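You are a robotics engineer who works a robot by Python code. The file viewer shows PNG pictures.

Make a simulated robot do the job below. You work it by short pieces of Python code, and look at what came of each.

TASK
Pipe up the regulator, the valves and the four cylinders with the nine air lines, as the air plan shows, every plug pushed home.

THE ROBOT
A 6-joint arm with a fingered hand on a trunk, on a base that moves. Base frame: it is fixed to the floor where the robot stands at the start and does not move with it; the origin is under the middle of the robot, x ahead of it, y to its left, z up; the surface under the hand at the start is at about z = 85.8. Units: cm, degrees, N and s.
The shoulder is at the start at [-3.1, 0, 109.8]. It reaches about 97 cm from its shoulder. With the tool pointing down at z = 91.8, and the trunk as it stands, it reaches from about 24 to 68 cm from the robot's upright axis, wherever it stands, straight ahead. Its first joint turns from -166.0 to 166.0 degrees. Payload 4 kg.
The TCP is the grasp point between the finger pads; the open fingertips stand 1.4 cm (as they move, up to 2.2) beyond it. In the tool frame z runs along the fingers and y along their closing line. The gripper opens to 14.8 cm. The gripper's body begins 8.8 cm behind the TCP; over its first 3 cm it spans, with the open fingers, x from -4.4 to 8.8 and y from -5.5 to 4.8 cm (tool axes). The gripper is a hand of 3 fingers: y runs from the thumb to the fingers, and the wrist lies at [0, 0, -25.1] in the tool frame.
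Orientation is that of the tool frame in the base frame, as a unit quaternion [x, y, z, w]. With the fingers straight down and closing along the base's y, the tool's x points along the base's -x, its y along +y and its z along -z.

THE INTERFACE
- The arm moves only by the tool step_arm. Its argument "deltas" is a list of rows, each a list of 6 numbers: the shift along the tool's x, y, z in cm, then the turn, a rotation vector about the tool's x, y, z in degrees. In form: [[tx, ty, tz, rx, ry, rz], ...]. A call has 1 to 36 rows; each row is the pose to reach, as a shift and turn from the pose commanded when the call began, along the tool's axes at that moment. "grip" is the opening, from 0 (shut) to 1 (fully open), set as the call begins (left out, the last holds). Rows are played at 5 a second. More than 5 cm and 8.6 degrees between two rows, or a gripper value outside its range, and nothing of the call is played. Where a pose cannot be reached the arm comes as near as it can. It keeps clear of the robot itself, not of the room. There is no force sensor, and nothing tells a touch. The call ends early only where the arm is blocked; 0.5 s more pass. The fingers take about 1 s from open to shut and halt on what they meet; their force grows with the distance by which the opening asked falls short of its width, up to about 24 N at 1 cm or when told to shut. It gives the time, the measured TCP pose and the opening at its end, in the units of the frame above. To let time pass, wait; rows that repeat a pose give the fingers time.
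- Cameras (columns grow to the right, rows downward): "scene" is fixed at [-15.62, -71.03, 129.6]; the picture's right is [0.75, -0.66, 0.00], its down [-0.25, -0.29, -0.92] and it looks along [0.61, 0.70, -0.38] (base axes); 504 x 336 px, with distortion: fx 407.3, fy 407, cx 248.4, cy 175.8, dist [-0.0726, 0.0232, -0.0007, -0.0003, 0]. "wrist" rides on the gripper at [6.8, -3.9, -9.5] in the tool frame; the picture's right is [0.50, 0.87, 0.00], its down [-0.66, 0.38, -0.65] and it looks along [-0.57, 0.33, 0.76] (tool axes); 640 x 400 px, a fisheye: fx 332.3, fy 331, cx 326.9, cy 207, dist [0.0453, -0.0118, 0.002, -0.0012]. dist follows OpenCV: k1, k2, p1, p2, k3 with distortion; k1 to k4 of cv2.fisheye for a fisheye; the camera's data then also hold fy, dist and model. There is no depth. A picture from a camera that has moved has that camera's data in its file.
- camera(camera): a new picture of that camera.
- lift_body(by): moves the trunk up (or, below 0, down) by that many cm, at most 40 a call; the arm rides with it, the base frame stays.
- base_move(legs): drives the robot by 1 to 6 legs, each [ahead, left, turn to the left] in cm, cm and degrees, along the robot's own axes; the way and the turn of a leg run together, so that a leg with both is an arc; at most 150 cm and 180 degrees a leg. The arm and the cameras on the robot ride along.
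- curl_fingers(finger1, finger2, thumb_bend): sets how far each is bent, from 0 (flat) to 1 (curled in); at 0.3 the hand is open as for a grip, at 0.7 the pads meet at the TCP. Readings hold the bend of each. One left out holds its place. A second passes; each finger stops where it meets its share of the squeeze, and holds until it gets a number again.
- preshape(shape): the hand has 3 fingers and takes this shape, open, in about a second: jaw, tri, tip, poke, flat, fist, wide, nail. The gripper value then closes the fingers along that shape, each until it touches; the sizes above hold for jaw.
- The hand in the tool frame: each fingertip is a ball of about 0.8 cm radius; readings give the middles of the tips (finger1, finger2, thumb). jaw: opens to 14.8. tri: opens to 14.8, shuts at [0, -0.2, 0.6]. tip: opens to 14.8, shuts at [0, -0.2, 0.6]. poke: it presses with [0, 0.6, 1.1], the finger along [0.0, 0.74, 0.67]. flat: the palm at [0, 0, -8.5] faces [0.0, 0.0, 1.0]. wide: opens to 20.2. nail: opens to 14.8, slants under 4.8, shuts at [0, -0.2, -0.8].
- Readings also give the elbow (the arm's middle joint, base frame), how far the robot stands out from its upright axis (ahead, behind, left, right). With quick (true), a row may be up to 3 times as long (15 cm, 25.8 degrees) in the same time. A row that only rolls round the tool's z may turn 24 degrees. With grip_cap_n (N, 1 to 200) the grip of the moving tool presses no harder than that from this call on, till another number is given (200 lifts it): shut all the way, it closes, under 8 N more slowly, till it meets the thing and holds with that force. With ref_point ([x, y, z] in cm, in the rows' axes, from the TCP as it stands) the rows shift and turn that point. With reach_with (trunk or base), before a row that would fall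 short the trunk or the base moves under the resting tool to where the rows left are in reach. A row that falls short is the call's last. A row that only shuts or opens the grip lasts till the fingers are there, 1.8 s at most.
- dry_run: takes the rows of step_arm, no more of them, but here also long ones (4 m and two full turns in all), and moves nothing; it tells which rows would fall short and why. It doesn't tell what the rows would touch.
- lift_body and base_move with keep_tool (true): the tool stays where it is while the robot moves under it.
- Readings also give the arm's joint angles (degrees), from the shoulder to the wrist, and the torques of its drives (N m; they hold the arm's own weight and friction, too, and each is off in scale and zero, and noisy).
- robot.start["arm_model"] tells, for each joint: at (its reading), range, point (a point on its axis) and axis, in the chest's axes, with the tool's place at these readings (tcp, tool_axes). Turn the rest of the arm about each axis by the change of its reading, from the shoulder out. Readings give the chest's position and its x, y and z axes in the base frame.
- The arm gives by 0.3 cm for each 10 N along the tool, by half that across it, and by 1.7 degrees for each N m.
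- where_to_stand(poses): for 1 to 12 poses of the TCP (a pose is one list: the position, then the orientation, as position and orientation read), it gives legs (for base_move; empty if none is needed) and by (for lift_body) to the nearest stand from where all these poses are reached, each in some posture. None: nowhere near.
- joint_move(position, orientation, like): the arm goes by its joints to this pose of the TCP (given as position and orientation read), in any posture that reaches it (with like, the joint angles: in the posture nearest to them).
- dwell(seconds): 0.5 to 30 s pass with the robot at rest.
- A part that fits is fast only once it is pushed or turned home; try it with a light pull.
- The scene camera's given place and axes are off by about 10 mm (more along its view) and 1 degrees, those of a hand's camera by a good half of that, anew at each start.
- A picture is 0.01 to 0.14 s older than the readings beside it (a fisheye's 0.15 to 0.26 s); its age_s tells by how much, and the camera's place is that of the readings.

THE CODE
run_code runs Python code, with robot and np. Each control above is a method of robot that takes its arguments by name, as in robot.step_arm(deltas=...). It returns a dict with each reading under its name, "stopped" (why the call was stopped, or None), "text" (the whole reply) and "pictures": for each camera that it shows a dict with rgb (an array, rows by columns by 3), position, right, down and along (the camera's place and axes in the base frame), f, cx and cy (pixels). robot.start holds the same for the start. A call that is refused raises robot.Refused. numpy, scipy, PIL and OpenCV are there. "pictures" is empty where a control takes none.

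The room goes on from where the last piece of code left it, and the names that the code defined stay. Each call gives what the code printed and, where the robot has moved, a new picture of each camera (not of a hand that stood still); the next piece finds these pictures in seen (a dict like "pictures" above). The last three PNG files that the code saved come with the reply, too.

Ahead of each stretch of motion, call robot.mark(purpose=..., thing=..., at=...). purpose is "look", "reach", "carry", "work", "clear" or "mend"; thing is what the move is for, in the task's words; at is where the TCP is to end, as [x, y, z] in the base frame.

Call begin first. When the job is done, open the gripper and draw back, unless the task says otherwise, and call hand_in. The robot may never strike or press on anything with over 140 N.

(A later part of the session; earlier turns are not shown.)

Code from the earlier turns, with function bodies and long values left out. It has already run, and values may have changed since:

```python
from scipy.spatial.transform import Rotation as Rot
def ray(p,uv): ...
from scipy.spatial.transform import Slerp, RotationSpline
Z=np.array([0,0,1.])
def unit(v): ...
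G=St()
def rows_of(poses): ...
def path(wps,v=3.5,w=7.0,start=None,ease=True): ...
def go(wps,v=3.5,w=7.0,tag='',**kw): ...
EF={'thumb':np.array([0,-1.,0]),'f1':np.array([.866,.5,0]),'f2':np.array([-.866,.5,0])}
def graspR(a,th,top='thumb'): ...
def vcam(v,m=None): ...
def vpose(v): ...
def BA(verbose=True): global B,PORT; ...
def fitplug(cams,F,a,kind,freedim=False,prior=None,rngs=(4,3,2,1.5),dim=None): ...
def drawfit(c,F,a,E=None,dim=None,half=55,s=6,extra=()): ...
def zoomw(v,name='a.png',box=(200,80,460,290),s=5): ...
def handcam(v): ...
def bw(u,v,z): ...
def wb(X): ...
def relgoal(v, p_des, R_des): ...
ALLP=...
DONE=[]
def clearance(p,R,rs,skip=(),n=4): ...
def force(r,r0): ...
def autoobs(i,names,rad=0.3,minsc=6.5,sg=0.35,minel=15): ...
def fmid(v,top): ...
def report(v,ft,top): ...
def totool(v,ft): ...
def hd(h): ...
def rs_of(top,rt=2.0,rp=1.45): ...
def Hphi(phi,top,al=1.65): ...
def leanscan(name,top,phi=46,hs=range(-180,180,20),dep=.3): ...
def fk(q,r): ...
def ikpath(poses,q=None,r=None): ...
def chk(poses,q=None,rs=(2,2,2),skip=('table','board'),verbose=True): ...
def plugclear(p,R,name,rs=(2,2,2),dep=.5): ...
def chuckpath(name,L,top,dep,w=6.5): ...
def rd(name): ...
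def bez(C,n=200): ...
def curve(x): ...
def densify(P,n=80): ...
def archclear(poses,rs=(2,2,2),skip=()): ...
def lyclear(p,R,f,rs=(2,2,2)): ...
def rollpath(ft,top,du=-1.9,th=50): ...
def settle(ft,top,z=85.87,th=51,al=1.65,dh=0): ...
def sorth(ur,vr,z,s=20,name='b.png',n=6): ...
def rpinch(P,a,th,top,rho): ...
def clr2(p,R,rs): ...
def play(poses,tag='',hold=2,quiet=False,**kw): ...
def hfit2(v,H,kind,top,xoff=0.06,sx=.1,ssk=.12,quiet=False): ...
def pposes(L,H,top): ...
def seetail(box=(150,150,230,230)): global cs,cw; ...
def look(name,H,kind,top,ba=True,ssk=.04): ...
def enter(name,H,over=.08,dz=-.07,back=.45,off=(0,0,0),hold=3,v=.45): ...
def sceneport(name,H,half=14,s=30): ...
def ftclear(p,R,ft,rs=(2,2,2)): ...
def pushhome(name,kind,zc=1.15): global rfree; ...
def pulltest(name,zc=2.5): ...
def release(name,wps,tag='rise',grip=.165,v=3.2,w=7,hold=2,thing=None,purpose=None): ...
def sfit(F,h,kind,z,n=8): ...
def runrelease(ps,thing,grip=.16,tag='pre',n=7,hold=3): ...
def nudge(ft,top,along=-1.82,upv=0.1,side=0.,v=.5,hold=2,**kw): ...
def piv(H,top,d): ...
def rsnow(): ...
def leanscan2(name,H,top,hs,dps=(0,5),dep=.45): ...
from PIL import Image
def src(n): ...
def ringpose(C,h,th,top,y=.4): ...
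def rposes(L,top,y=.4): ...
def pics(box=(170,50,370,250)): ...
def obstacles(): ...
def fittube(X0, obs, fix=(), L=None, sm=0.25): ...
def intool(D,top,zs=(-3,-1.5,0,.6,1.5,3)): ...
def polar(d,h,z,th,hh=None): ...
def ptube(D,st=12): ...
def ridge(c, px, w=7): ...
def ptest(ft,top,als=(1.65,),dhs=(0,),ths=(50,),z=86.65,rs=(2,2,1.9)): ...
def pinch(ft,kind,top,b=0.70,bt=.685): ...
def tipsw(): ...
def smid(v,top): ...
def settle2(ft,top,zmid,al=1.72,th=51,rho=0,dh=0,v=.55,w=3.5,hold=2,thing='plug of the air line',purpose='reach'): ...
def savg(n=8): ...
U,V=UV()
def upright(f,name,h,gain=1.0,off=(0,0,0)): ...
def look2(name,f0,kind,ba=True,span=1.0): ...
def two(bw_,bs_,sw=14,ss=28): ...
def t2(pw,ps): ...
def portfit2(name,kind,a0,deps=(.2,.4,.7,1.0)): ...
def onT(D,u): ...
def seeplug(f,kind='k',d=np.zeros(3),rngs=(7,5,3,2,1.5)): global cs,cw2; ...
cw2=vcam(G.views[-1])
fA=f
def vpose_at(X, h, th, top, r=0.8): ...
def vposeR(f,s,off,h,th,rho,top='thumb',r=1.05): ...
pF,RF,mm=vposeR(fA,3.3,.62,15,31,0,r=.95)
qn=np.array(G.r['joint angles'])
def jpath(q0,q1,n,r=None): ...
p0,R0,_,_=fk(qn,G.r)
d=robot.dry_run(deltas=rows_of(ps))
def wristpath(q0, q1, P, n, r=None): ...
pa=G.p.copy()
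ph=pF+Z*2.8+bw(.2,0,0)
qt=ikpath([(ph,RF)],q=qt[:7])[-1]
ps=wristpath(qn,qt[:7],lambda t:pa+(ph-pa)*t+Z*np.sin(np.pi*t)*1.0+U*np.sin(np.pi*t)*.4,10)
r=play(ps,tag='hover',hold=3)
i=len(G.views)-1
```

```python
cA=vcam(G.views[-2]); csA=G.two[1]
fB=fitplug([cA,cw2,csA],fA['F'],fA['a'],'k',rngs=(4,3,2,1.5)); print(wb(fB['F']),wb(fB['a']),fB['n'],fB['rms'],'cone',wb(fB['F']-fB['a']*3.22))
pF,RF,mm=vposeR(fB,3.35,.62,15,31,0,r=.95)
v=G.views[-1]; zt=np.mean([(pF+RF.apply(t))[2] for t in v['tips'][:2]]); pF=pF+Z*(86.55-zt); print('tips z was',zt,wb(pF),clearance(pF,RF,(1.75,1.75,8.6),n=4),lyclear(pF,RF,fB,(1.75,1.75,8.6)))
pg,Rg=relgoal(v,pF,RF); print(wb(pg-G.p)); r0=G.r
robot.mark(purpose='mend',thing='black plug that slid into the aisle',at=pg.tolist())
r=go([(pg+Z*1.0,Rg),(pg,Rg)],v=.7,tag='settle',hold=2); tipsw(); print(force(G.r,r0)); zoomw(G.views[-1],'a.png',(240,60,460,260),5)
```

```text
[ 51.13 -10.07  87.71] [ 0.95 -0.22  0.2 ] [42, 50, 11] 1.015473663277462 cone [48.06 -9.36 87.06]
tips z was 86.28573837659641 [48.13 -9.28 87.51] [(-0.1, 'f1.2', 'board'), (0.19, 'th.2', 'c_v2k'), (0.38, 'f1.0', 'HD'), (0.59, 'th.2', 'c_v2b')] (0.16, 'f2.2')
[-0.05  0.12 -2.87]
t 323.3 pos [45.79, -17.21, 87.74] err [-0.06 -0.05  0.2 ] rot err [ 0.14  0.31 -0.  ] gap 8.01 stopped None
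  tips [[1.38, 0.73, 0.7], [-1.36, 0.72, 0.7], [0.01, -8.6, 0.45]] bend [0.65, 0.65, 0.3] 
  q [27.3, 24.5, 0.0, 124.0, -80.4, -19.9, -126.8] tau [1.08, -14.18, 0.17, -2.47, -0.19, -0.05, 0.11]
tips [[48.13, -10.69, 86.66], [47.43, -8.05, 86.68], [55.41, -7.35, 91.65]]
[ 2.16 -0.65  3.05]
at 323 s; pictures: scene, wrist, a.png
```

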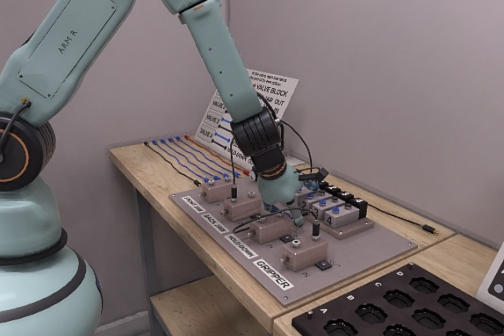

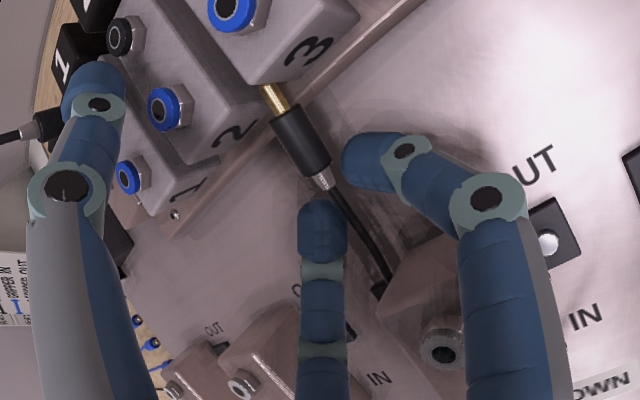

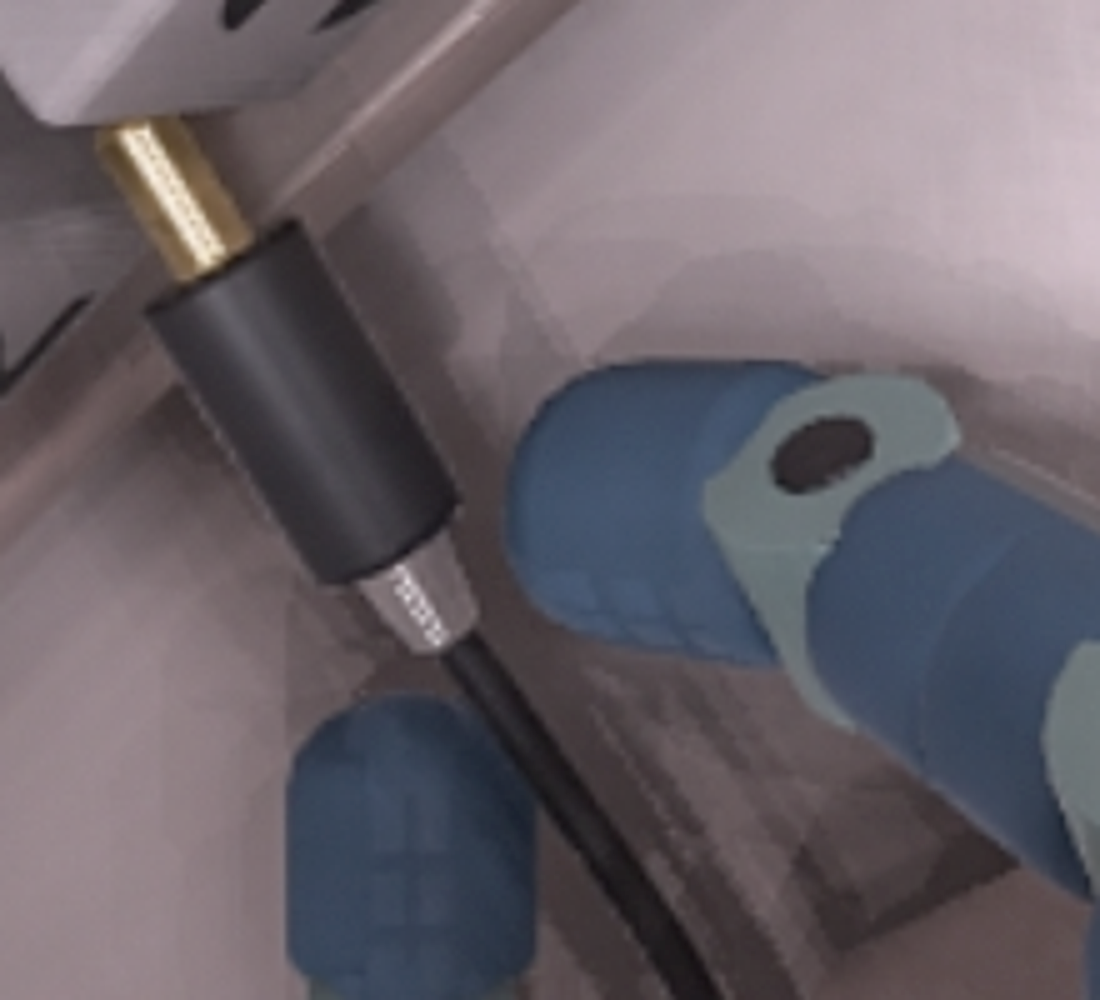

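```python
i=len(G.views)-1; t=autoobs(i,[k for k in ALLP if k not in DONE],.25,minel=12); BA(False); tipsw()
c3=vcam(G.views[-1])
for cams in ([c3],[cA,cw2,c3],[c3,csA]):
    fB=fitplug(cams,fB['F'],fB['a'],'k',rngs=(5,3,2,1.5)); print(wb(fB['F']),wb(fB['a']),fB['n'],'%.2f'%fB['rms'],'cone',wb(fB['F']-fB['a']*3.22))
fB=fitplug([cA,cw2,c3],fB['F'],fB['a'],'k',rngs=(3,2,1.5))
p,R=vpose(G.views[-1])
for t in ([.87,.36,.72],[-.87,.36,.72]):
    X=p+R.apply(t); d=X-fB['F']; print(wb(X),'s %.2f'%(-(d@fB['a'])),wb(d-fB['a']*(d@fB['a'])))
```

```text
tips [[48.09, -10.63, 86.67], [47.39, -7.98, 86.69], [55.37, -7.29, 91.65]]
[ 51.09 -10.06  87.75] [ 0.9  -0.3   0.33] [65] 0.91 cone [48.21 -9.09 86.69]
[ 51.11 -10.1   87.8 ] [ 0.92 -0.27  0.28] [41, 52, 64] 1.18 cone [48.14 -9.24 86.9 ]
[ 51.09 -10.06  87.76] [ 0.9  -0.3   0.33] [65, 12] 0.93 cone [48.21 -9.1  86.7 ]
[ 48.27 -10.06  86.84] s 2.89 [-0.16 -0.72 -0.15]
[47.82 -8.37 86.85] s 3.75 [0.18 0.73 0.1 ]
at 323 s; pictures: none, as the robot has not moved
```

```python
fB=fitplug([c3,csA],fB['F'],fB['a'],'k',rngs=(3,2,1.5)); print(wb(fB['F']),wb(fB['a']))
tipo=np.array([[1.86,1.0,.6],[-1.86,1.0,.6]])
for s in (1.6,1.8):
 for h in (-12,-6,0,5):
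  for th in (27,31,35):
    p,R,mm=vposeR(fB,s,.45,h,th,0,r=1.55); p=p+Z*(86.62-(p+R.apply(tipo[0]))[2])
    print(s,h,th,round(mm),clearance(p,R,(2.15,2.15,8.6),skip=('board',),n=2),clearance(p,R,(1.55,1.55,8.6),skip=('board',),n=1),lyclear(p,R,fB,(2.15,2.15,8.6)),np.round(ikpath(path([(p,R)],w=2))[-1,4:7]))
```

```text
[ 51.09 -10.06  87.76] [ 0.9  -0.3   0.33]
1.6 -12 27 6 [(-0.1, 'th.2', 'c_v3k'), (-0.09, 'th.2', 'sol3')] [(-0.1, 'th.2', 'c_v3k')] (0.42, 'f2.2') [-80.  -1. -96.]
1.6 -12 31 6 [(-0.04, 'f1.0', 'HD'), (0.1, 'th.2', 'c_v3k')] [(0.0, 'f2.2', 'base')] (0.42, 'f2.2') [  -8.   -7. -168.]
1.6 -12 35 6 [(-0.24, 'f1.0', 'HD'), (0.0, 'f1.0', 'c_HDout')] [(0.0, 'f2.2', 'base')] (0.42, 'f2.2') [  -2.  -14. -174.]
1.6 -6 27 12 [(0.03, 'th.2', 'sol3'), (0.06, 'th.2', 'sol2')] [(0.03, 'th.2', 'sol3')] (0.36, 'f2.2') [-88.  -5. -95.]
1.6 -6 31 12 [(0.34, 'f2.2', 'base'), (0.36, 'f1.0', 'HD')] [(0.14, 'f2.2', 'base')] (0.36, 'f2.2') [ -37.   -9. -146.]
1.6 -6 35 12 [(0.05, 'f1.0', 'HD'), (0.33, 'f1.0', 'c_HDout')] [(0.14, 'f2.2', 'base')] (0.37, 'f2.2') [ -22.  -15. -161.]
1.6 0 27 17 [(-0.28, 'th.2', 'sol2'), (-0.07, 'th.2', 'c_v2k')] [(-0.28, 'th.2', 'sol2')] (0.3, 'f2.2') [-93.  -8. -97.]
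1.6 0 31 17 [(0.12, 'th.2', 'c_v2k'), (0.26, 'th.2', 'sol2')] [(0.12, 'th.2', 'c_v2k')] (0.3, 'f2.2') [ -56.  -11. -133.]
1.6 0 35 17 [(0.35, 'f1.0', 'HD'), (0.52, 'f1.2', 'base')] [(0.28, 'f1.2', 'base')] (0.3, 'f2.2') [ -38.  -17. -152.]
1.6 5 27 22 [(-0.37, 'th.2', 'c_v2k'), (-0.25, 'th.2', 'sol2')] [(-0.37, 'th.2', 'c_v2k')] (0.25, 'f2.2') [-96. -11. -99.]
1.6 5 31 22 [(-0.13, 'th.2', 'c_v2k'), (0.28, 'th.2', 'sol2')] [(-0.13, 'th.2', 'c_v2k')] (0.25, 'f2.2') [ -68.  -14. -128.]
1.6 5 35 22 [(0.35, 'f1.2', 'base'), (0.38, 'th.2', 'c_v2k')] [(0.15, 'f1.2', 'base')] (0.26, 'f2.2') [ -50.  -19. -145.]
1.8 -12 27 6 [(-0.14, 'th.2', 'c_v3k'), (0.04, 'f1.0', 'HD')] [(-0.14, 'th.2', 'c_v3k')] (0.41, 'f2.2') [ -71.   -1. -105.]
1.8 -12 31 6 [(-0.22, 'f1.0', 'HD'), (0.12, 'f1.0', 'c_HDout')] [(0.14, 'th.2', 'c_v3k')] (0.41, 'f2.2') [  -7.   -7. -169.]
1.8 -12 35 6 [(-0.42, 'f1.0', 'HD'), (-0.19, 'f1.0', 'c_HDout')] [(-0.05, 'f1.0', 'HD')] (0.41, 'f2.2') [  -2.  -14. -174.]
1.8 -6 27 12 [(0.15, 'th.2', 'sol2'), (0.2, 'th.2', 'sol3')] [(0.15, 'th.2', 'sol2')] (0.36, 'f2.2') [-85.  -5. -97.]
1.8 -6 31 12 [(0.18, 'f1.0', 'HD'), (0.52, 'f2.2', 'base')] [(0.31, 'f2.2', 'base')] (0.36, 'f2.2') [ -36.   -9. -147.]
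1.8 -6 35 12 [(-0.05, 'f1.0', 'HD'), (0.2, 'f1.0', 'c_HDout')] [(0.12, 'f1.0', 'HD')] (0.36, 'f2.2') [ -21.  -15. -162.]
1.8 0 27 17 [(-0.14, 'th.2', 'c_v2k'), (-0.1, 'th.2', 'sol2')] [(-0.14, 'th.2', 'c_v2k')] (0.33, 'f2.2') [-91.  -8. -98.]
1.8 0 31 17 [(0.04, 'th.2', 'c_v2k'), (0.4, 'th.2', 'sol2')] [(0.04, 'th.2', 'c_v2k')] (0.33, 'f2.2') [ -55.  -11. -134.]
1.8 0 35 17 [(0.21, 'f1.0', 'HD'), (0.51, 'th.2', 'c_v2k')] [(0.38, 'f1.0', 'HD')] (0.33, 'f2.2') [ -38.  -17. -152.]
1.8 5 27 22 [(-0.43, 'th.2', 'c_v2k'), (-0.08, 'th.2', 'sol2')] [(-0.43, 'th.2', 'c_v2k')] (0.31, 'f2.2') [ -95.  -11. -100.]
1.8 5 31 22 [(-0.17, 'th.2', 'c_v2k'), (0.43, 'th.2', 'sol2')] [(-0.17, 'th.2', 'c_v2k')] (0.31, 'f2.2') [ -67.  -14. -128.]
1.8 5 35 22 [(0.38, 'th.2', 'c_v2k'), (0.53, 'f1.2', 'base')] [(0.33, 'f1.2', 'base')] (0.31, 'f2.2') [ -50.  -19. -146.]
at 323 s; pictures: none, as the robot has not moved
```

```python
pF,RF,mm=vposeR(fB,1.7,.45,-6,31,0,r=1.55); pF=pF+Z*(86.5-(pF+RF.apply(tipo[0]))[2])
v=G.views[-1]; p0,R0=vpose(v)
# command offset from the last free view
vf=G.views[-2]; pf,Rf=vpose(vf); off=vf['cp']-pf; dR=Rf.inv()*vf['cR']
pg,Rg=pF+off,RF*dR
mid=(G.p*.6+pg*.4+Z*.6,Slerp([0,1],Rot.concatenate([G.R,Rg]))(.5))
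ps=path([mid,(pg+Z*.45,Rg),(pg,Rg)],v=.6,w=3.5)
for p,R in ps: print(np.round(wb(p-off),2),lyclear(p-off,R,fB,(2.15,2.15,8.6)),clearance(p-off,R,(2.15,2.15,8.6),n=2))
print(np.round(ikpath(ps)[:,4:7]))
```

```text
[48.25 -9.3  87.68] (0.05, 'f2.2') [(-0.04, 'f1.2', 'board'), (0.08, 'th.2', 'c_v2k')]
[48.47 -9.34 87.94] (0.22, 'f2.2') [(0.14, 'th.2', 'c_v2k'), (0.22, 'f1.2', 'board')]
[48.74 -9.38 88.09] (0.34, 'f2.2') [(0.25, 'f1.0', 'HD'), (0.26, 'th.2', 'c_v2k')]
[49.05 -9.44 88.12] (0.42, 'f2.2') [(0.2, 'f1.0', 'HD'), (0.28, 'th.2', 'c_v2k')]
[49.53 -9.52 88.09] (0.3, 'f2.2') [(0.32, 'f1.0', 'HD'), (0.37, 'f1.2', 'board')]
[49.93 -9.58 88.04] (0.26, 'f2.2') [(0.32, 'f1.2', 'board'), (0.41, 'f1.0', 'HD')]
[50.04 -9.6  87.79] (0.33, 'f2.2') [(0.07, 'f1.2', 'board'), (0.28, 'f1.0', 'HD')]
[50.04 -9.6  87.53] (0.39, 'f2.2') [(-0.19, 'f1.2', 'board'), (0.27, 'f1.0', 'HD')]
[[ -77.  -19. -128.]
 [ -73.  -17. -128.]
 [ -68.  -15. -129.]
 [ -63.  -13. -131.]
 [ -56.  -11. -133.]
 [ -48.   -9. -138.]
 [ -38.   -9. -145.]
 [ -37.   -9. -146.]]
at 323 s; pictures: none, as the robot has not moved
```

```python
r=robot.curl_fingers(finger1=.633,finger2=.633); G.r=r; print(r['fingertips'])
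robot.mark(purpose='mend',thing='black plug that slid into the aisle',at=pg.tolist())
r=play(ps,tag='settle',hold=2); i=len(G.views)-1; t=autoobs(i,[k for k in ALLP if k not in DONE],.25,minel=12); BA(False); tipsw(); print(force(G.r,r0))
c4=vcam(G.views[-1]); fC=fitplug([c4],fB['F'],fB['a'],'k',rngs=(6,4,3,2,1.5)); print(wb(fC['F']),wb(fC['a']),report(G.views[-1],totool(G.views[-1],fC),'thumb'))
fD=fitplug([c3,c4],fB['F'],fB['a'],'k',rngs=(6,4,3,2,1.5)); print(wb(fD['F']),wb(fD['a']),report(G.views[-1],totool(G.views[-1],fD),'thumb'))
Image.fromarray(drawfit(c4,fC['F'],fC['a'],fC['E'][0],None,80,6)).save('a.png')
```

```text
[[1.23, 0.69, 0.64], [-1.32, 0.79, 0.61], [0.01, -8.6, 0.45]]
t 327.1 pos [47.65, -17.66, 87.78] err [-0.02  0.13  0.22] rot err [ 0.25  0.03 -0.05] gap 8.31 stopped None
  tips [[1.74, 0.99, 0.62], [-1.82, 1.01, 0.56], [0.01, -8.6, 0.45]] bend [0.63, 0.63, 0.3] 
  q [20.9, 24.4, 0.0, 123.2, -39.5, -8.8, -143.5] tau [0.03, -12.66, 0.1, -1.4, -0.21, 0.26, 0.11]
tips [[49.27, -11.24, 86.68], [49.6, -7.69, 86.75], [57.54, -10.4, 91.78]]
[ 1.33 -2.53  6.36]
[ 51.09 -10.05  87.67] [ 0.89 -0.28  0.37] phi 81.1 skew 10.3 | along -1.98 up -0.25 side 0.04 n [62] rms 0.95
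[ 51.1  -10.07  87.75] [ 0.91 -0.27  0.31] phi 77.2 skew 10.1 | along -2.00 up -0.45 side 0.07 n [61, 50] rms 1.78
at 327 s; pictures: scene, wrist, a.png
```

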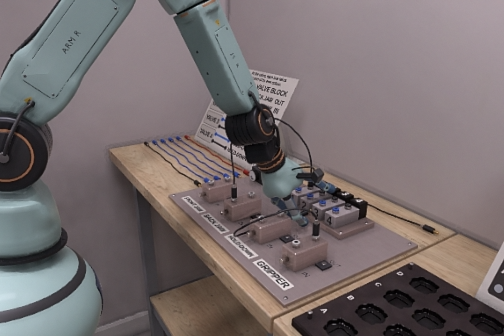

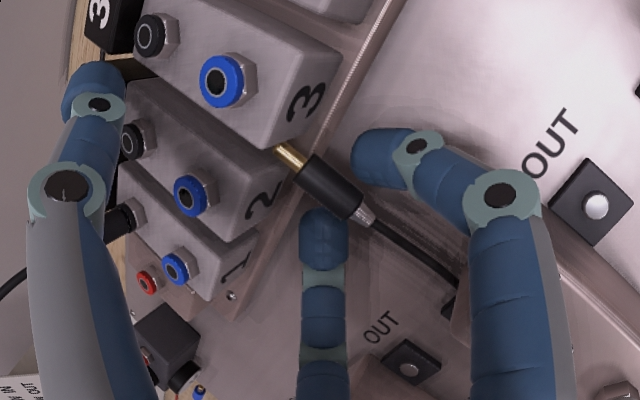

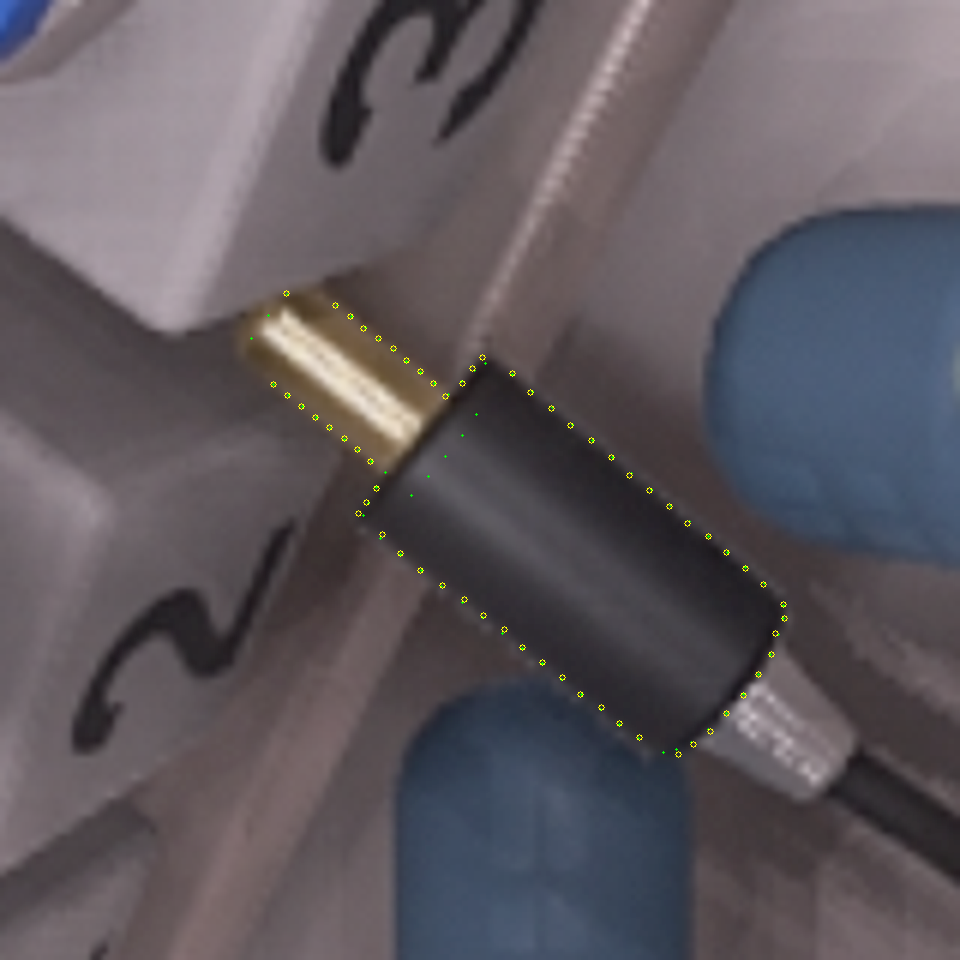

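```python
H=pinch(fC,'k','thumb'); tipsw(); p,R=vpose(G.views[-1]); print(wb(p+R.apply(H['F'])),wb(R.apply(H['a'])))
```

```text
t 328.0 pos [47.51, -17.68, 87.68] err [-0.16  0.11  0.12] rot err [ 0.21 -0.1   0.04] gap 7.68 stopped None
  tips [[1.26, 0.54, 0.76], [-1.37, 0.46, 0.86], [0.01, -8.6, 0.45]] bend [0.66, 0.65, 0.3] 
  q [20.9, 24.4, 0.0, 123.3, -39.5, -8.9, -143.4] tau [0.88, -14.93, -0.14, -3.15, -0.16, -0.25, 0.04]
r [1.37 1.45 8.6 ]
in hand F [ 0.42 -1.33  0.72] a [ 0.25 -0.95  0.19] phi 78.5 skew 14.8 | along -1.84 up -0.46 side 0.01 n [54] rms 0.61
tips [[49.67, -10.68, 86.74], [50.06, -8.07, 86.71], [57.43, -10.26, 91.72]]
[ 51.33 -10.01  87.75] [ 0.88 -0.35  0.32]
at 328 s; pictures: scene, wrist, a.png
```

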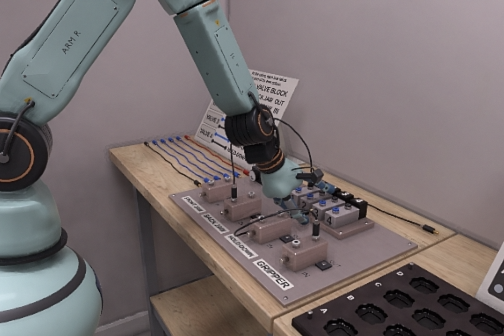

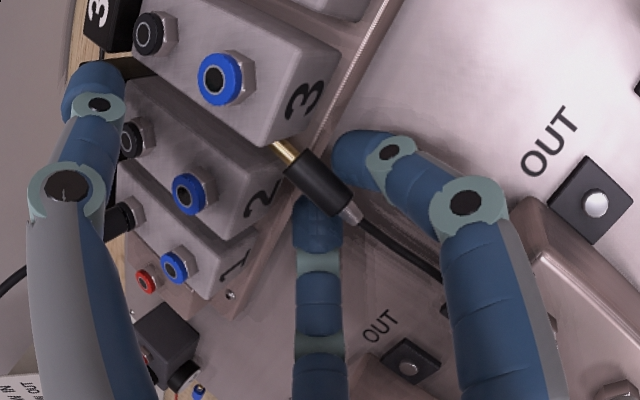

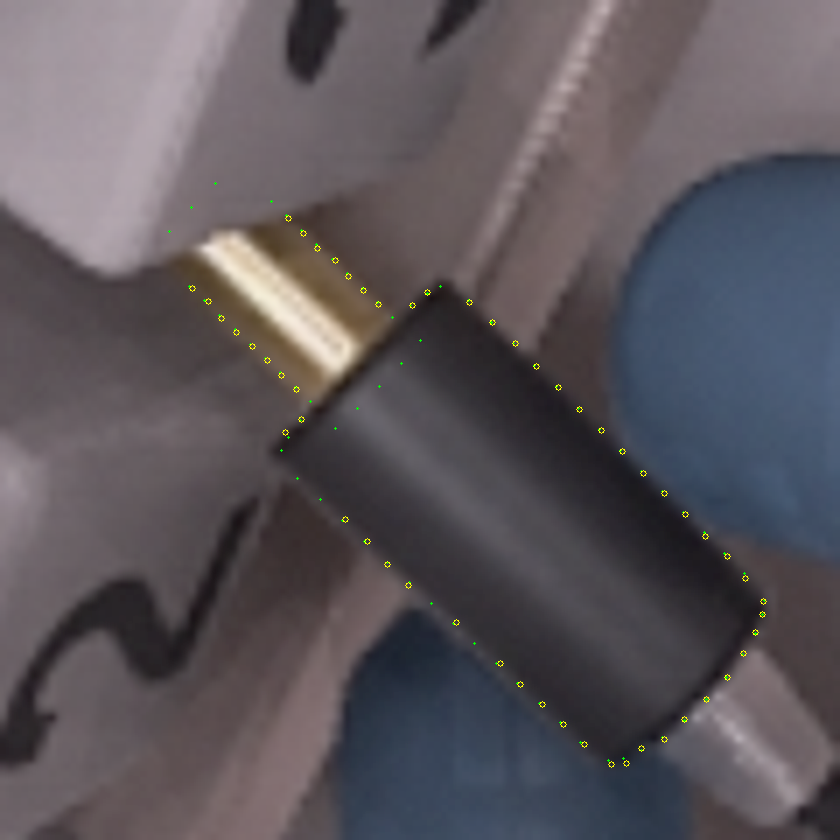

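```python
def vnow(top='thumb'):
    v=G.views[-1]; p,R=vpose(v); return p+R.apply(fmid(v,top))
def vgoal(L,top='thumb'):
    # rows (u,v,z,heading,theta) for the midpoint of the low pair; commands corrected with the free offset
    m=fmid(G.views[-1],top); out=[]
    for u,v_,z,h,th in L:
        R=graspR(hd(h),th,top); out.append((bw(u,v_,z)-R.apply(m)+off,R*dR))
    return out
print(wb(vnow()))
wps=vgoal([(50.05,-9.4,87.1,-6,31),(50.02,-9.4,87.6,-6,33),(49.8,-9.4,88.15,-6,36)])
ps=path(wps,v=.3,w=2,ease=False)
for p,R in ps: print(np.round(wb(p-off),2),clearance(p-off,R,(1.4,1.45,8.6),n=2,skip=('board',)))
print(np.round(ikpath(ps)[:,4:7]))
robot.mark(purpose='mend',thing='swing the black plug nose-down in the pinch',at=ps[-1][0].tolist())
r=play(ps,tag='pivot',hold=3); tipsw(); print(force(G.r,r0))
def hsee(H,kind='k',top='thumb',dps=(0,-15,-30,-45),ssk=.1):
    v=G.views[-1]; best=None
    for dp in dps:
        h=hfit2(v,piv(H,top,dp),kind,top,ssk=ssk); sc=h['n'][0]/(.5+h['rms'])
        if best is None or sc>best[0]: best=(sc,h)
    H=best[1]; p,R=vpose(v); print('BEST',report(v,H,top),'world F',wb(p+R.apply(H['F'])),wb(R.apply(H['a'])),'r',rsnow())
    Image.fromarray(drawfit(handcam(v),H['F'],H['a'],H['E'][0],None,70,7)).save('a.png'); return H
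H=hsee(H)
```

```text
[49.87 -9.37 86.73]
[50.06 -9.5  87.79] [(0.18, 'f2.2', 'base'), (0.53, 'th.2', 'sol2')]
[50.06 -9.46 88.06] [(0.18, 'f2.2', 'base'), (0.69, 'th.2', 'sol2')]
[50.03 -9.45 88.34] [(0.24, 'f2.2', 'base'), (0.79, 'f1.0', 'HD')]
[49.98 -9.45 88.61] [(0.38, 'f2.2', 'base'), (0.79, 'f1.0', 'HD')]
[49.87 -9.45 88.87] [(0.59, 'f2.2', 'base'), (0.73, 'f1.0', 'HD')]
[49.72 -9.45 89.1 ] [(0.66, 'f1.0', 'HD'), (0.75, 'f1.0', 'c_HDout')]
[[ -38.   -9. -145.]
 [ -39.   -8. -144.]
 [ -34.  -10. -149.]
 [ -29.  -11. -154.]
 [ -25.  -13. -158.]
 [ -22.  -15. -161.]]
t 330.2 pos [47.31, -17.62, 89.05] err [-0.08 -0.04 -0.08] rot err [0.07 0.13 0.04] gap 7.1 stopped None
  tips [[0.58, 0.0, 1.06], [-1.64, 0.53, 1.08], [0.01, -8.6, 0.45]] bend [0.69, 0.64, 0.3] 
  q [20.8, 22.5, 0.0, 127.3, -22.3, -14.9, -160.7] tau [1.01, -16.3, -0.16, -4.39, -0.03, -0.61, 0.05]
tips [[50.19, -10.01, 88.12], [50.01, -7.76, 87.8], [56.83, -10.15, 93.64]]
[-1.18 -0.76  0.3 ]
in hand F [-0.04 -1.41  0.67] a [ 0.22 -0.95 -0.22] phi 103.1 skew 12.7 | along -1.78 up -0.01 side 0.10 n [13] rms 0.55
in hand F [ 0.01 -1.19  1.81] a [ 0.28 -0.74  0.61] phi 50.4 skew 16.0 | along -1.69 up -0.36 side 0.08 n [3] rms 0.01
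in hand F [ 0.13 -0.88  2.3 ] a [ 0.31 -0.69  0.66] phi 46.3 skew 18.0 | along -1.80 up 0.10 side 0.10 n [3] rms 0.01
in hand F [ 0.02 -0.11  1.91] a [0.35 0.14 0.93] phi -8.4 skew 20.5 | along -0.92 up -0.50 side 0.23 n [7] rms 0.24
BEST phi 103.1 skew 12.7 | along -1.78 up -0.01 side 0.10 n [13] rms 0.55 world F [51.17 -9.49 89.26] [ 0.62 -0.29  0.73] r [0.58 1.72 8.6 ]
at 331 s; pictures: scene, wrist, a.png
```

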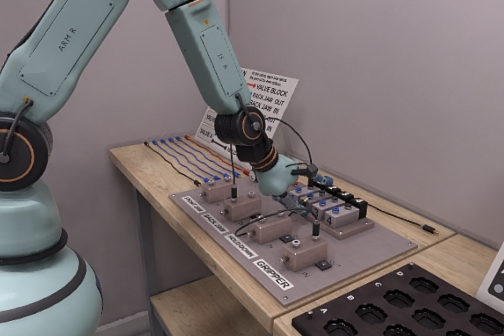

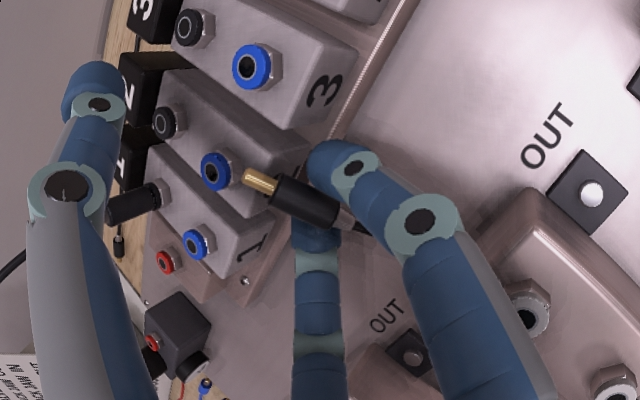

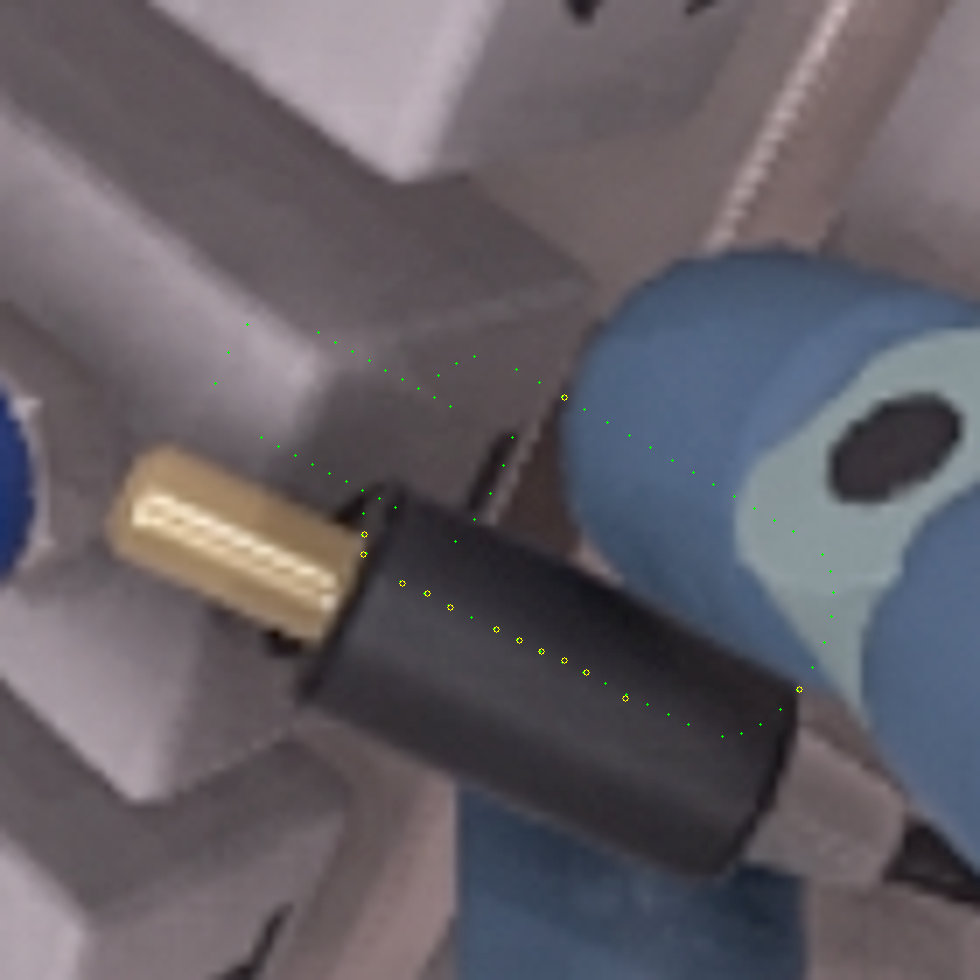

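```python
v=G.views[-1]; hc=handcam(v); best=None
for dd in (10.0,10.5,11,11.5,12):
    Fp=hc['position']+ray(hc,np.array([274,189.]))[1]*dd if isinstance(ray(hc,np.array([274,189.])),tuple) else hc['position']+unit(ray(hc,np.array([274,189.])))*dd
    for dz in (-.4,0,.4):
        rr=ray(hc,np.array([246,177.])); rr=rr[1] if isinstance(rr,tuple) else unit(rr)
        Tp=hc['position']+rr*(dd+dz)
        f=fitplug([hc],Fp,unit(Tp-Fp),'k',rngs=(6,4,3,2,1.5)); sc=f['n'][0]/(.5+f['rms'])
        if best is None or sc>best[0]: best=(sc,f)
H=best[1]; p,R=vpose(v); print(H['F'],H['a'],report(v,H,'thumb'),'world',wb(p+R.apply(H['F'])),wb(R.apply(H['a'])))
for t in v['tips'][:2]:
    d=t-H['F']; print('s %.2f dist %.2f'%(-(d@H['a']),np.linalg.norm(d-H['a']*(d@H['a']))))
Image.fromarray(drawfit(hc,H['F'],H['a'],H['E'][0],None,70,7)).save('a.png'); pics()
```

```text
[-0.66 -1.54  0.16] [ 0.03 -1.   -0.01] phi 90.5 skew 2.0 | along -1.80 up -0.90 side -0.19 n [62] rms 1.03 world [51.03 -8.86 89.75] [ 0.8  -0.12  0.59]
s 1.50 dist 1.57
s 2.11 dist 1.28
at 331 s; pictures: a.png, w.png, s.png
```

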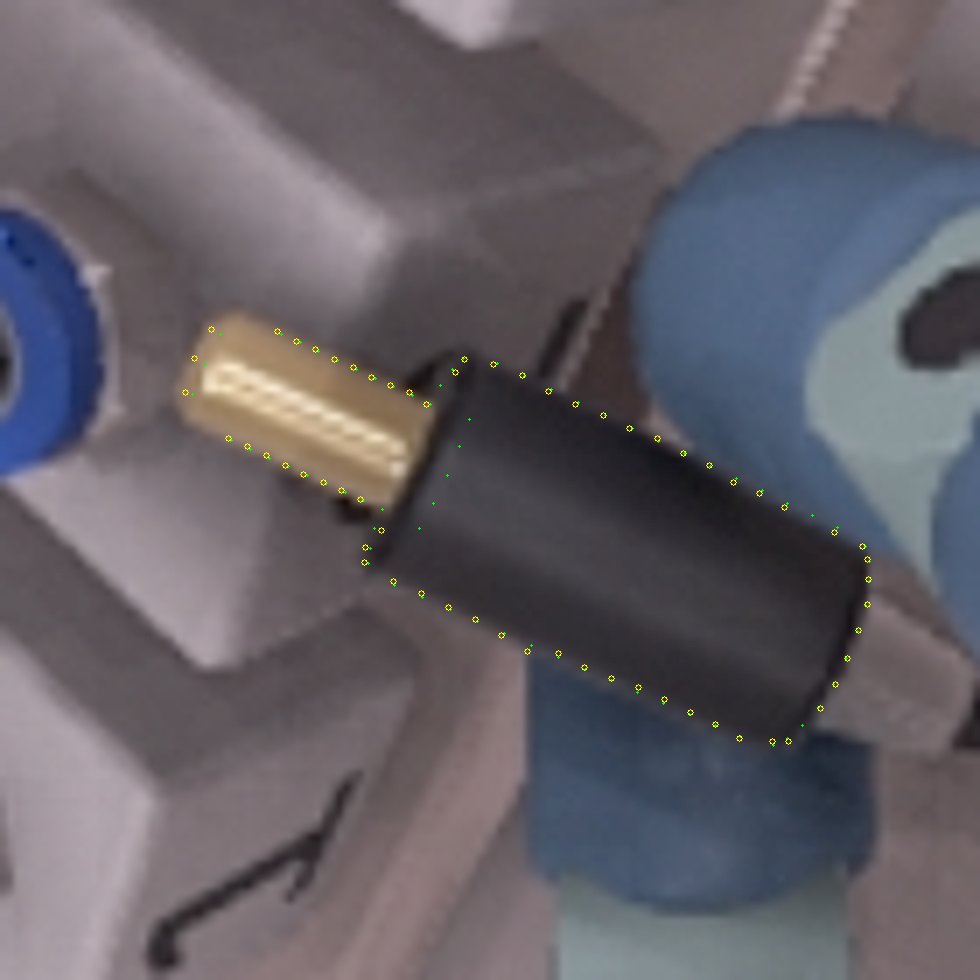

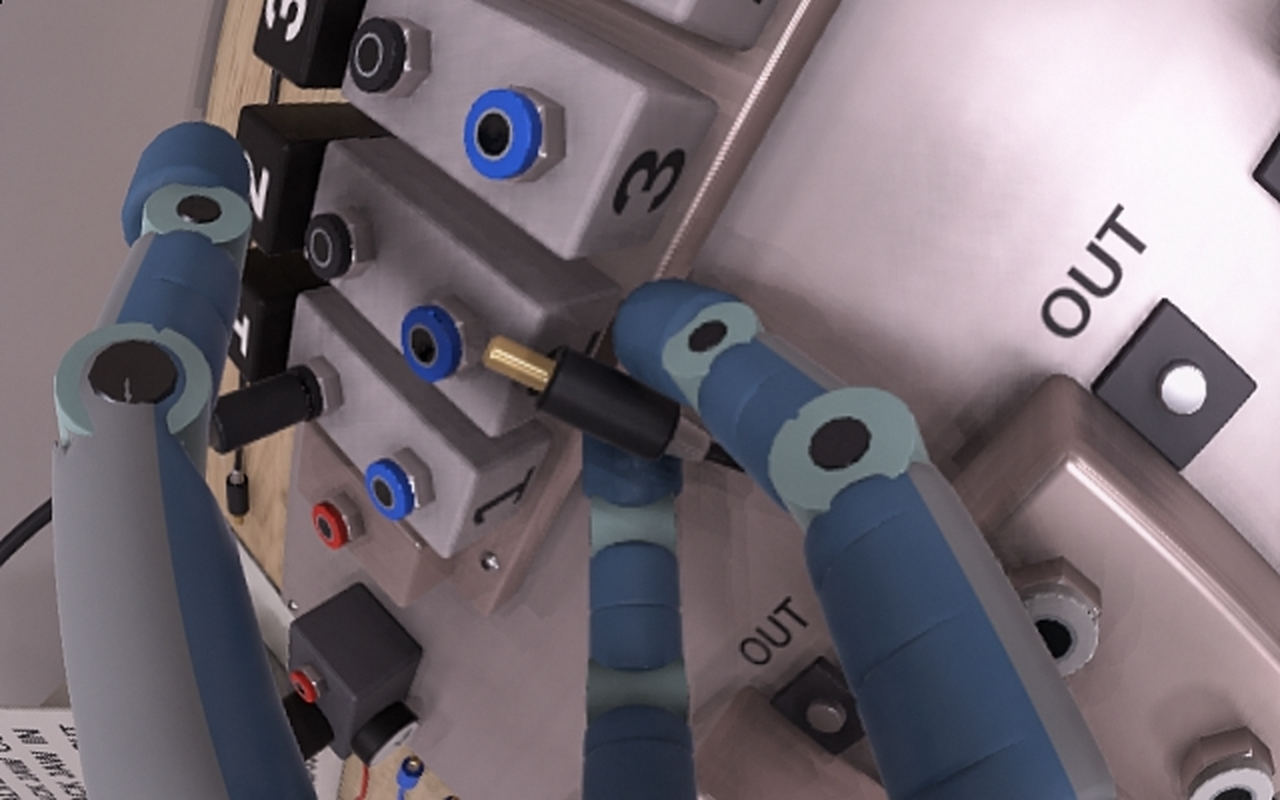

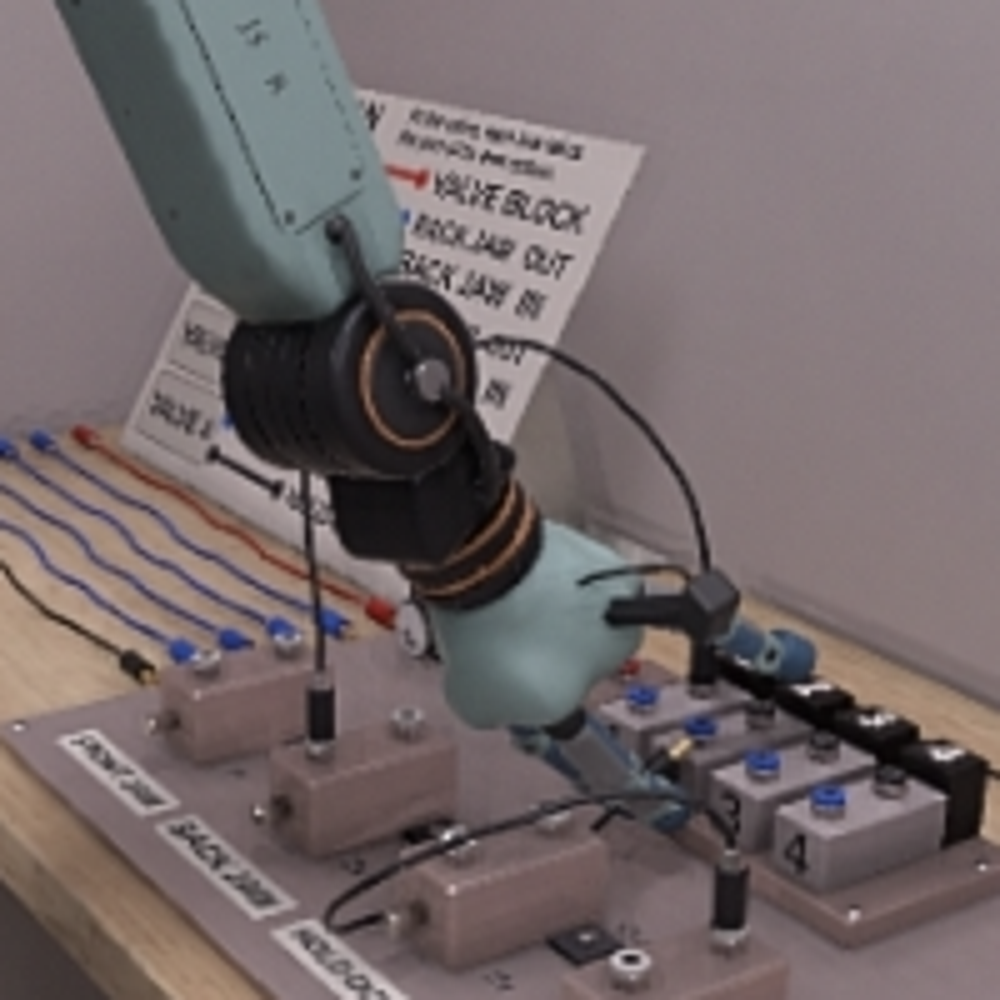

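```python
def vgoalc(L,top='thumb'):
    m=smid(G.views[-1],top); out=[]
    for u,v_,z,h,th in L:
        R=graspR(hd(h),th,top); out.append((bw(u,v_,z)-R.apply(m)+off,R*dR))
    return out
p,R=vpose(G.views[-1]); print(wb(p+R.apply(smid(G.views[-1],'thumb'))))
wps=vgoalc([(49.4,-9.7,90.3,-4,41),(48.3,-10.8,93.0,-1,47),(47.3,-12.2,93.4,0,50),(47.0,-11.8,91.3,1,50)])
ps=path(wps,v=.9,w=3)
for p,R in ps: print(np.round(wb(p-off),2),clearance(p-off,R,(1.,1.7,8.6),n=2,skip=('board',)),archclear([(p-off,R)],(1,1.7,8.6))[0][:2])
print(np.round(ikpath(ps)[:,3:7]))
```

```text
[50.04 -9.41 87.96]
[49.57 -9.48 89.55] [(0.82, 'f1.0', 'HD'), (0.9, 'f1.0', 'c_HDout')] (4.8, 'th.2')
[49.27 -9.55 90.36] [(0.99, 'f1.0', 'c_HDout'), (1.25, 'f1.0', 'HD')] (4.9, 'th.2')
[48.95 -9.65 91.16] [(1.27, 'f1.0', 'c_HDout'), (1.65, 'f1.1', 'HD')] (5.1, 'th.2')
[48.64 -9.8  91.96] [(1.7, 'f1.1', 'c_HDout'), (2.07, 'f1.1', 'HD')] (5.3, 'th.2')
[ 48.37 -10.05  92.75] [(2.17, 'f1.1', 'c_HDout'), (2.56, 'f1.1', 'HD')] (5.7, 'th.2')
[ 48.05 -10.39  93.48] [(2.64, 'f1.1', 'c_HDout'), (3.0, 'f1.1', 'HD')] (6.3, 'th.2')
[ 47.6  -10.91  93.98] [(2.92, 'f1.1', 'c_HDout'), (3.19, 'f1.1', 'HD')] (6.6, 'f2.0')
[ 47.11 -11.6   94.18] [(3.08, 'f1.1', 'c_HDout'), (3.14, 'f2.1', 'HD')] (7.0, 'f2.0')
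[ 46.6  -12.21  94.25] [(2.53, 'f2.1', 'c_HDout'), (2.91, 'f2.1', 'HD')] (7.4, 'f2.0')
[ 46.45 -12.13  93.4 ] [(1.87, 'f2.1', 'c_HDout'), (2.05, 'f2.1', 'HD')] (7.2, 'f2.0')
[ 46.37 -11.94  92.56] [(1.27, 'f2.1', 'HD'), (1.49, 'f2.1', 'c_HDout')] (6.9, 'f2.0')
[ 46.35 -11.81  92.19] [(0.96, 'f2.1', 'HD'), (1.44, 'f2.1', 'c_HDout')] (6.8, 'f2.0')
[[ 128.  -22.  -16. -161.]
 [ 130.  -22.  -19. -162.]
 [ 132.  -23.  -22. -163.]
 [ 133.  -25.  -24. -162.]
 [ 134.  -26.  -26. -162.]
 [ 135.  -28.  -28. -162.]
 [ 137.  -30.  -31. -162.]
 [ 138.  -32.  -34. -162.]
 [ 139.  -34.  -37. -163.]
 [ 139.  -33.  -38. -164.]
 [ 139.  -32.  -40. -165.]
 [ 139.  -32.  -40. -166.]]
at 331 s; pictures: none, as the robot has not moved
```

```python
robot.mark(purpose='mend',thing='lay the black tube over the hold-down cylinder to turn the plug in the fingers',at=ps[-1][0].tolist())
r=play(ps,tag='over',hold=2); tipsw()
def hfree(pF,pT,kind='k',dds=(10,10.5,11,11.5,12),dzs=(-.5,0,.5,1.)):
    v=G.views[-1]; hc=handcam(v); best=None
    def rr(px):
        x=ray(hc,np.array(px,float)); return unit(x[1] if isinstance(x,tuple) else x)
    for dd in dds:
        for dz in dzs:
            Fp=hc['position']+rr(pF)*dd; Tp=hc['position']+rr(pT)*(dd+dz)
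            f=fitplug([hc],Fp,unit(Tp-Fp),kind,rngs=(6,4,3,2,1.5)); sc=f['n'][0]/(.5+f['rms'])
            if best is None or sc>best[0]: best=(sc,f)
    H=best[1]; p,R=vpose(v); print(H['F'],H['a'],report(v,H,'thumb'),'world',wb(p+R.apply(H['F'])),wb(R.apply(H['a'])))
    for t in v['tips']:
        d=t-H['F']; print(' s %.2f dist %.2f'%(-(d@H['a']),np.linalg.norm(d-H['a']*(d@H['a']))),end=';')
    Image.fromarray(drawfit(hc,H['F'],H['a'],H['E'][0],None,70,7)).save('a.png'); return H
pics()
```

```text
t 333.4 pos [43.83, -19.31, 92.25] err [0.16 0.04 0.03] rot err [-0.07  0.05  0.2 ] gap 6.9 stopped None
  tips [[0.31, -0.34, 0.88], [-1.07, -0.01, 0.97], [0.01, -8.6, 0.45]] bend [0.71, 0.67, 0.3] 
  q [30.9, 20.2, 0.0, 139.0, -31.9, -40.2, -165.7] tau [1.32, -14.71, 0.05, -3.48, 0.02, -0.83, 0.09]
tips [[47.24, -12.07, 91.93], [47.07, -10.69, 91.62], [52.22, -11.68, 98.53]]
at 333 s; pictures: scene, wrist, w.png, s.png
```

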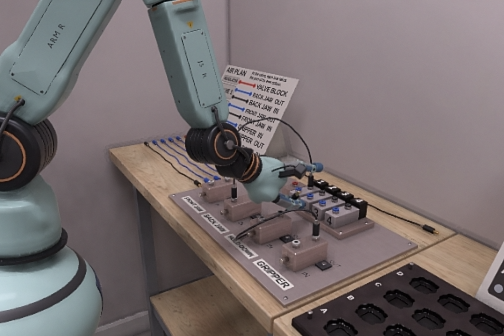

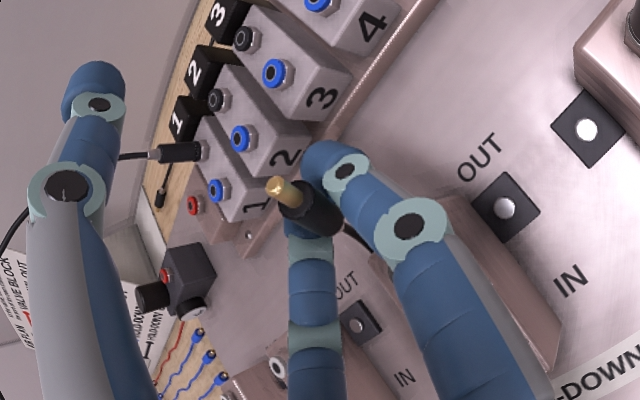

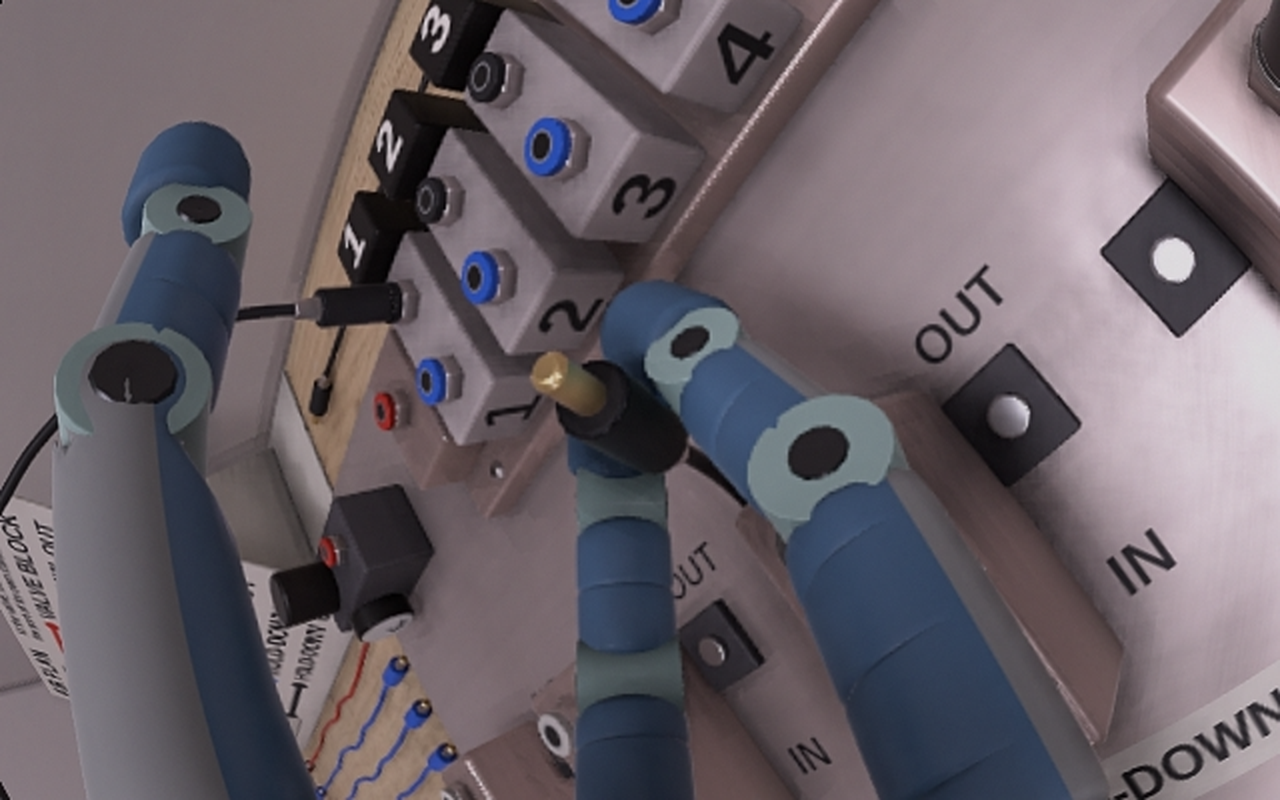

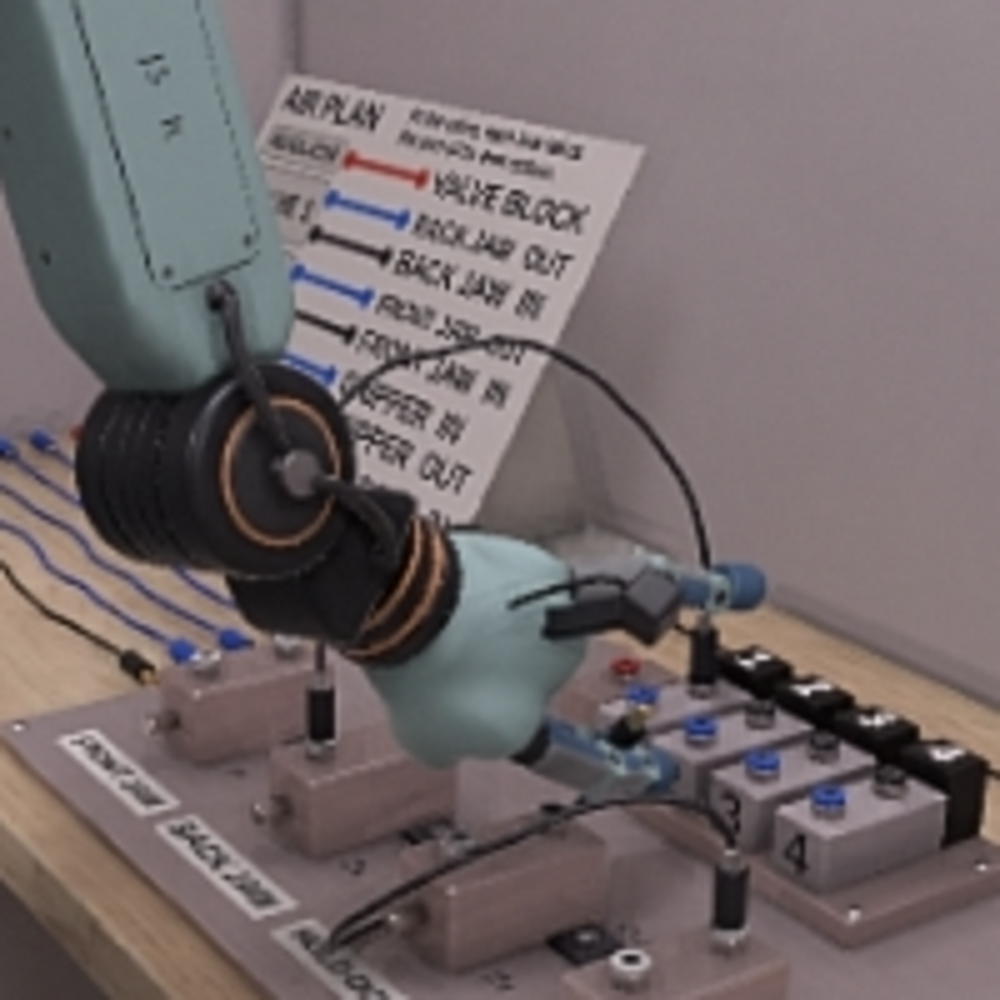

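```python
H=hfree((294,198),(276,187),dds=(8.5,9,9.5,10,10.5),dzs=(-1,-.7,-.4))
cs=savg(12); im=np.array(Image.fromarray(cs['rgb']).crop((220,180,330,250)).resize((110*12,70*12),Image.BICUBIC)); im=(255*(im/255.)**.7).astype(np.uint8); Image.fromarray(im).save('b.png')
zoomw(G.views[-1],'c.png',(250,130,420,300),6)
```

```text
[ 0.17 -1.16 -0.98] [ 0.42 -0.83 -0.37] phi 114.4 skew 24.7 | along -1.76 up -1.32 side -0.19 n [46] rms 0.93 world [ 46.35 -11.95  93.76] [ 0.25 -0.41  0.87]
 s 1.32 dist 1.55; s 2.20 dist 1.34; s -5.55 dist 5.15;
at 333 s; pictures: a.png, b.png, c.png
```

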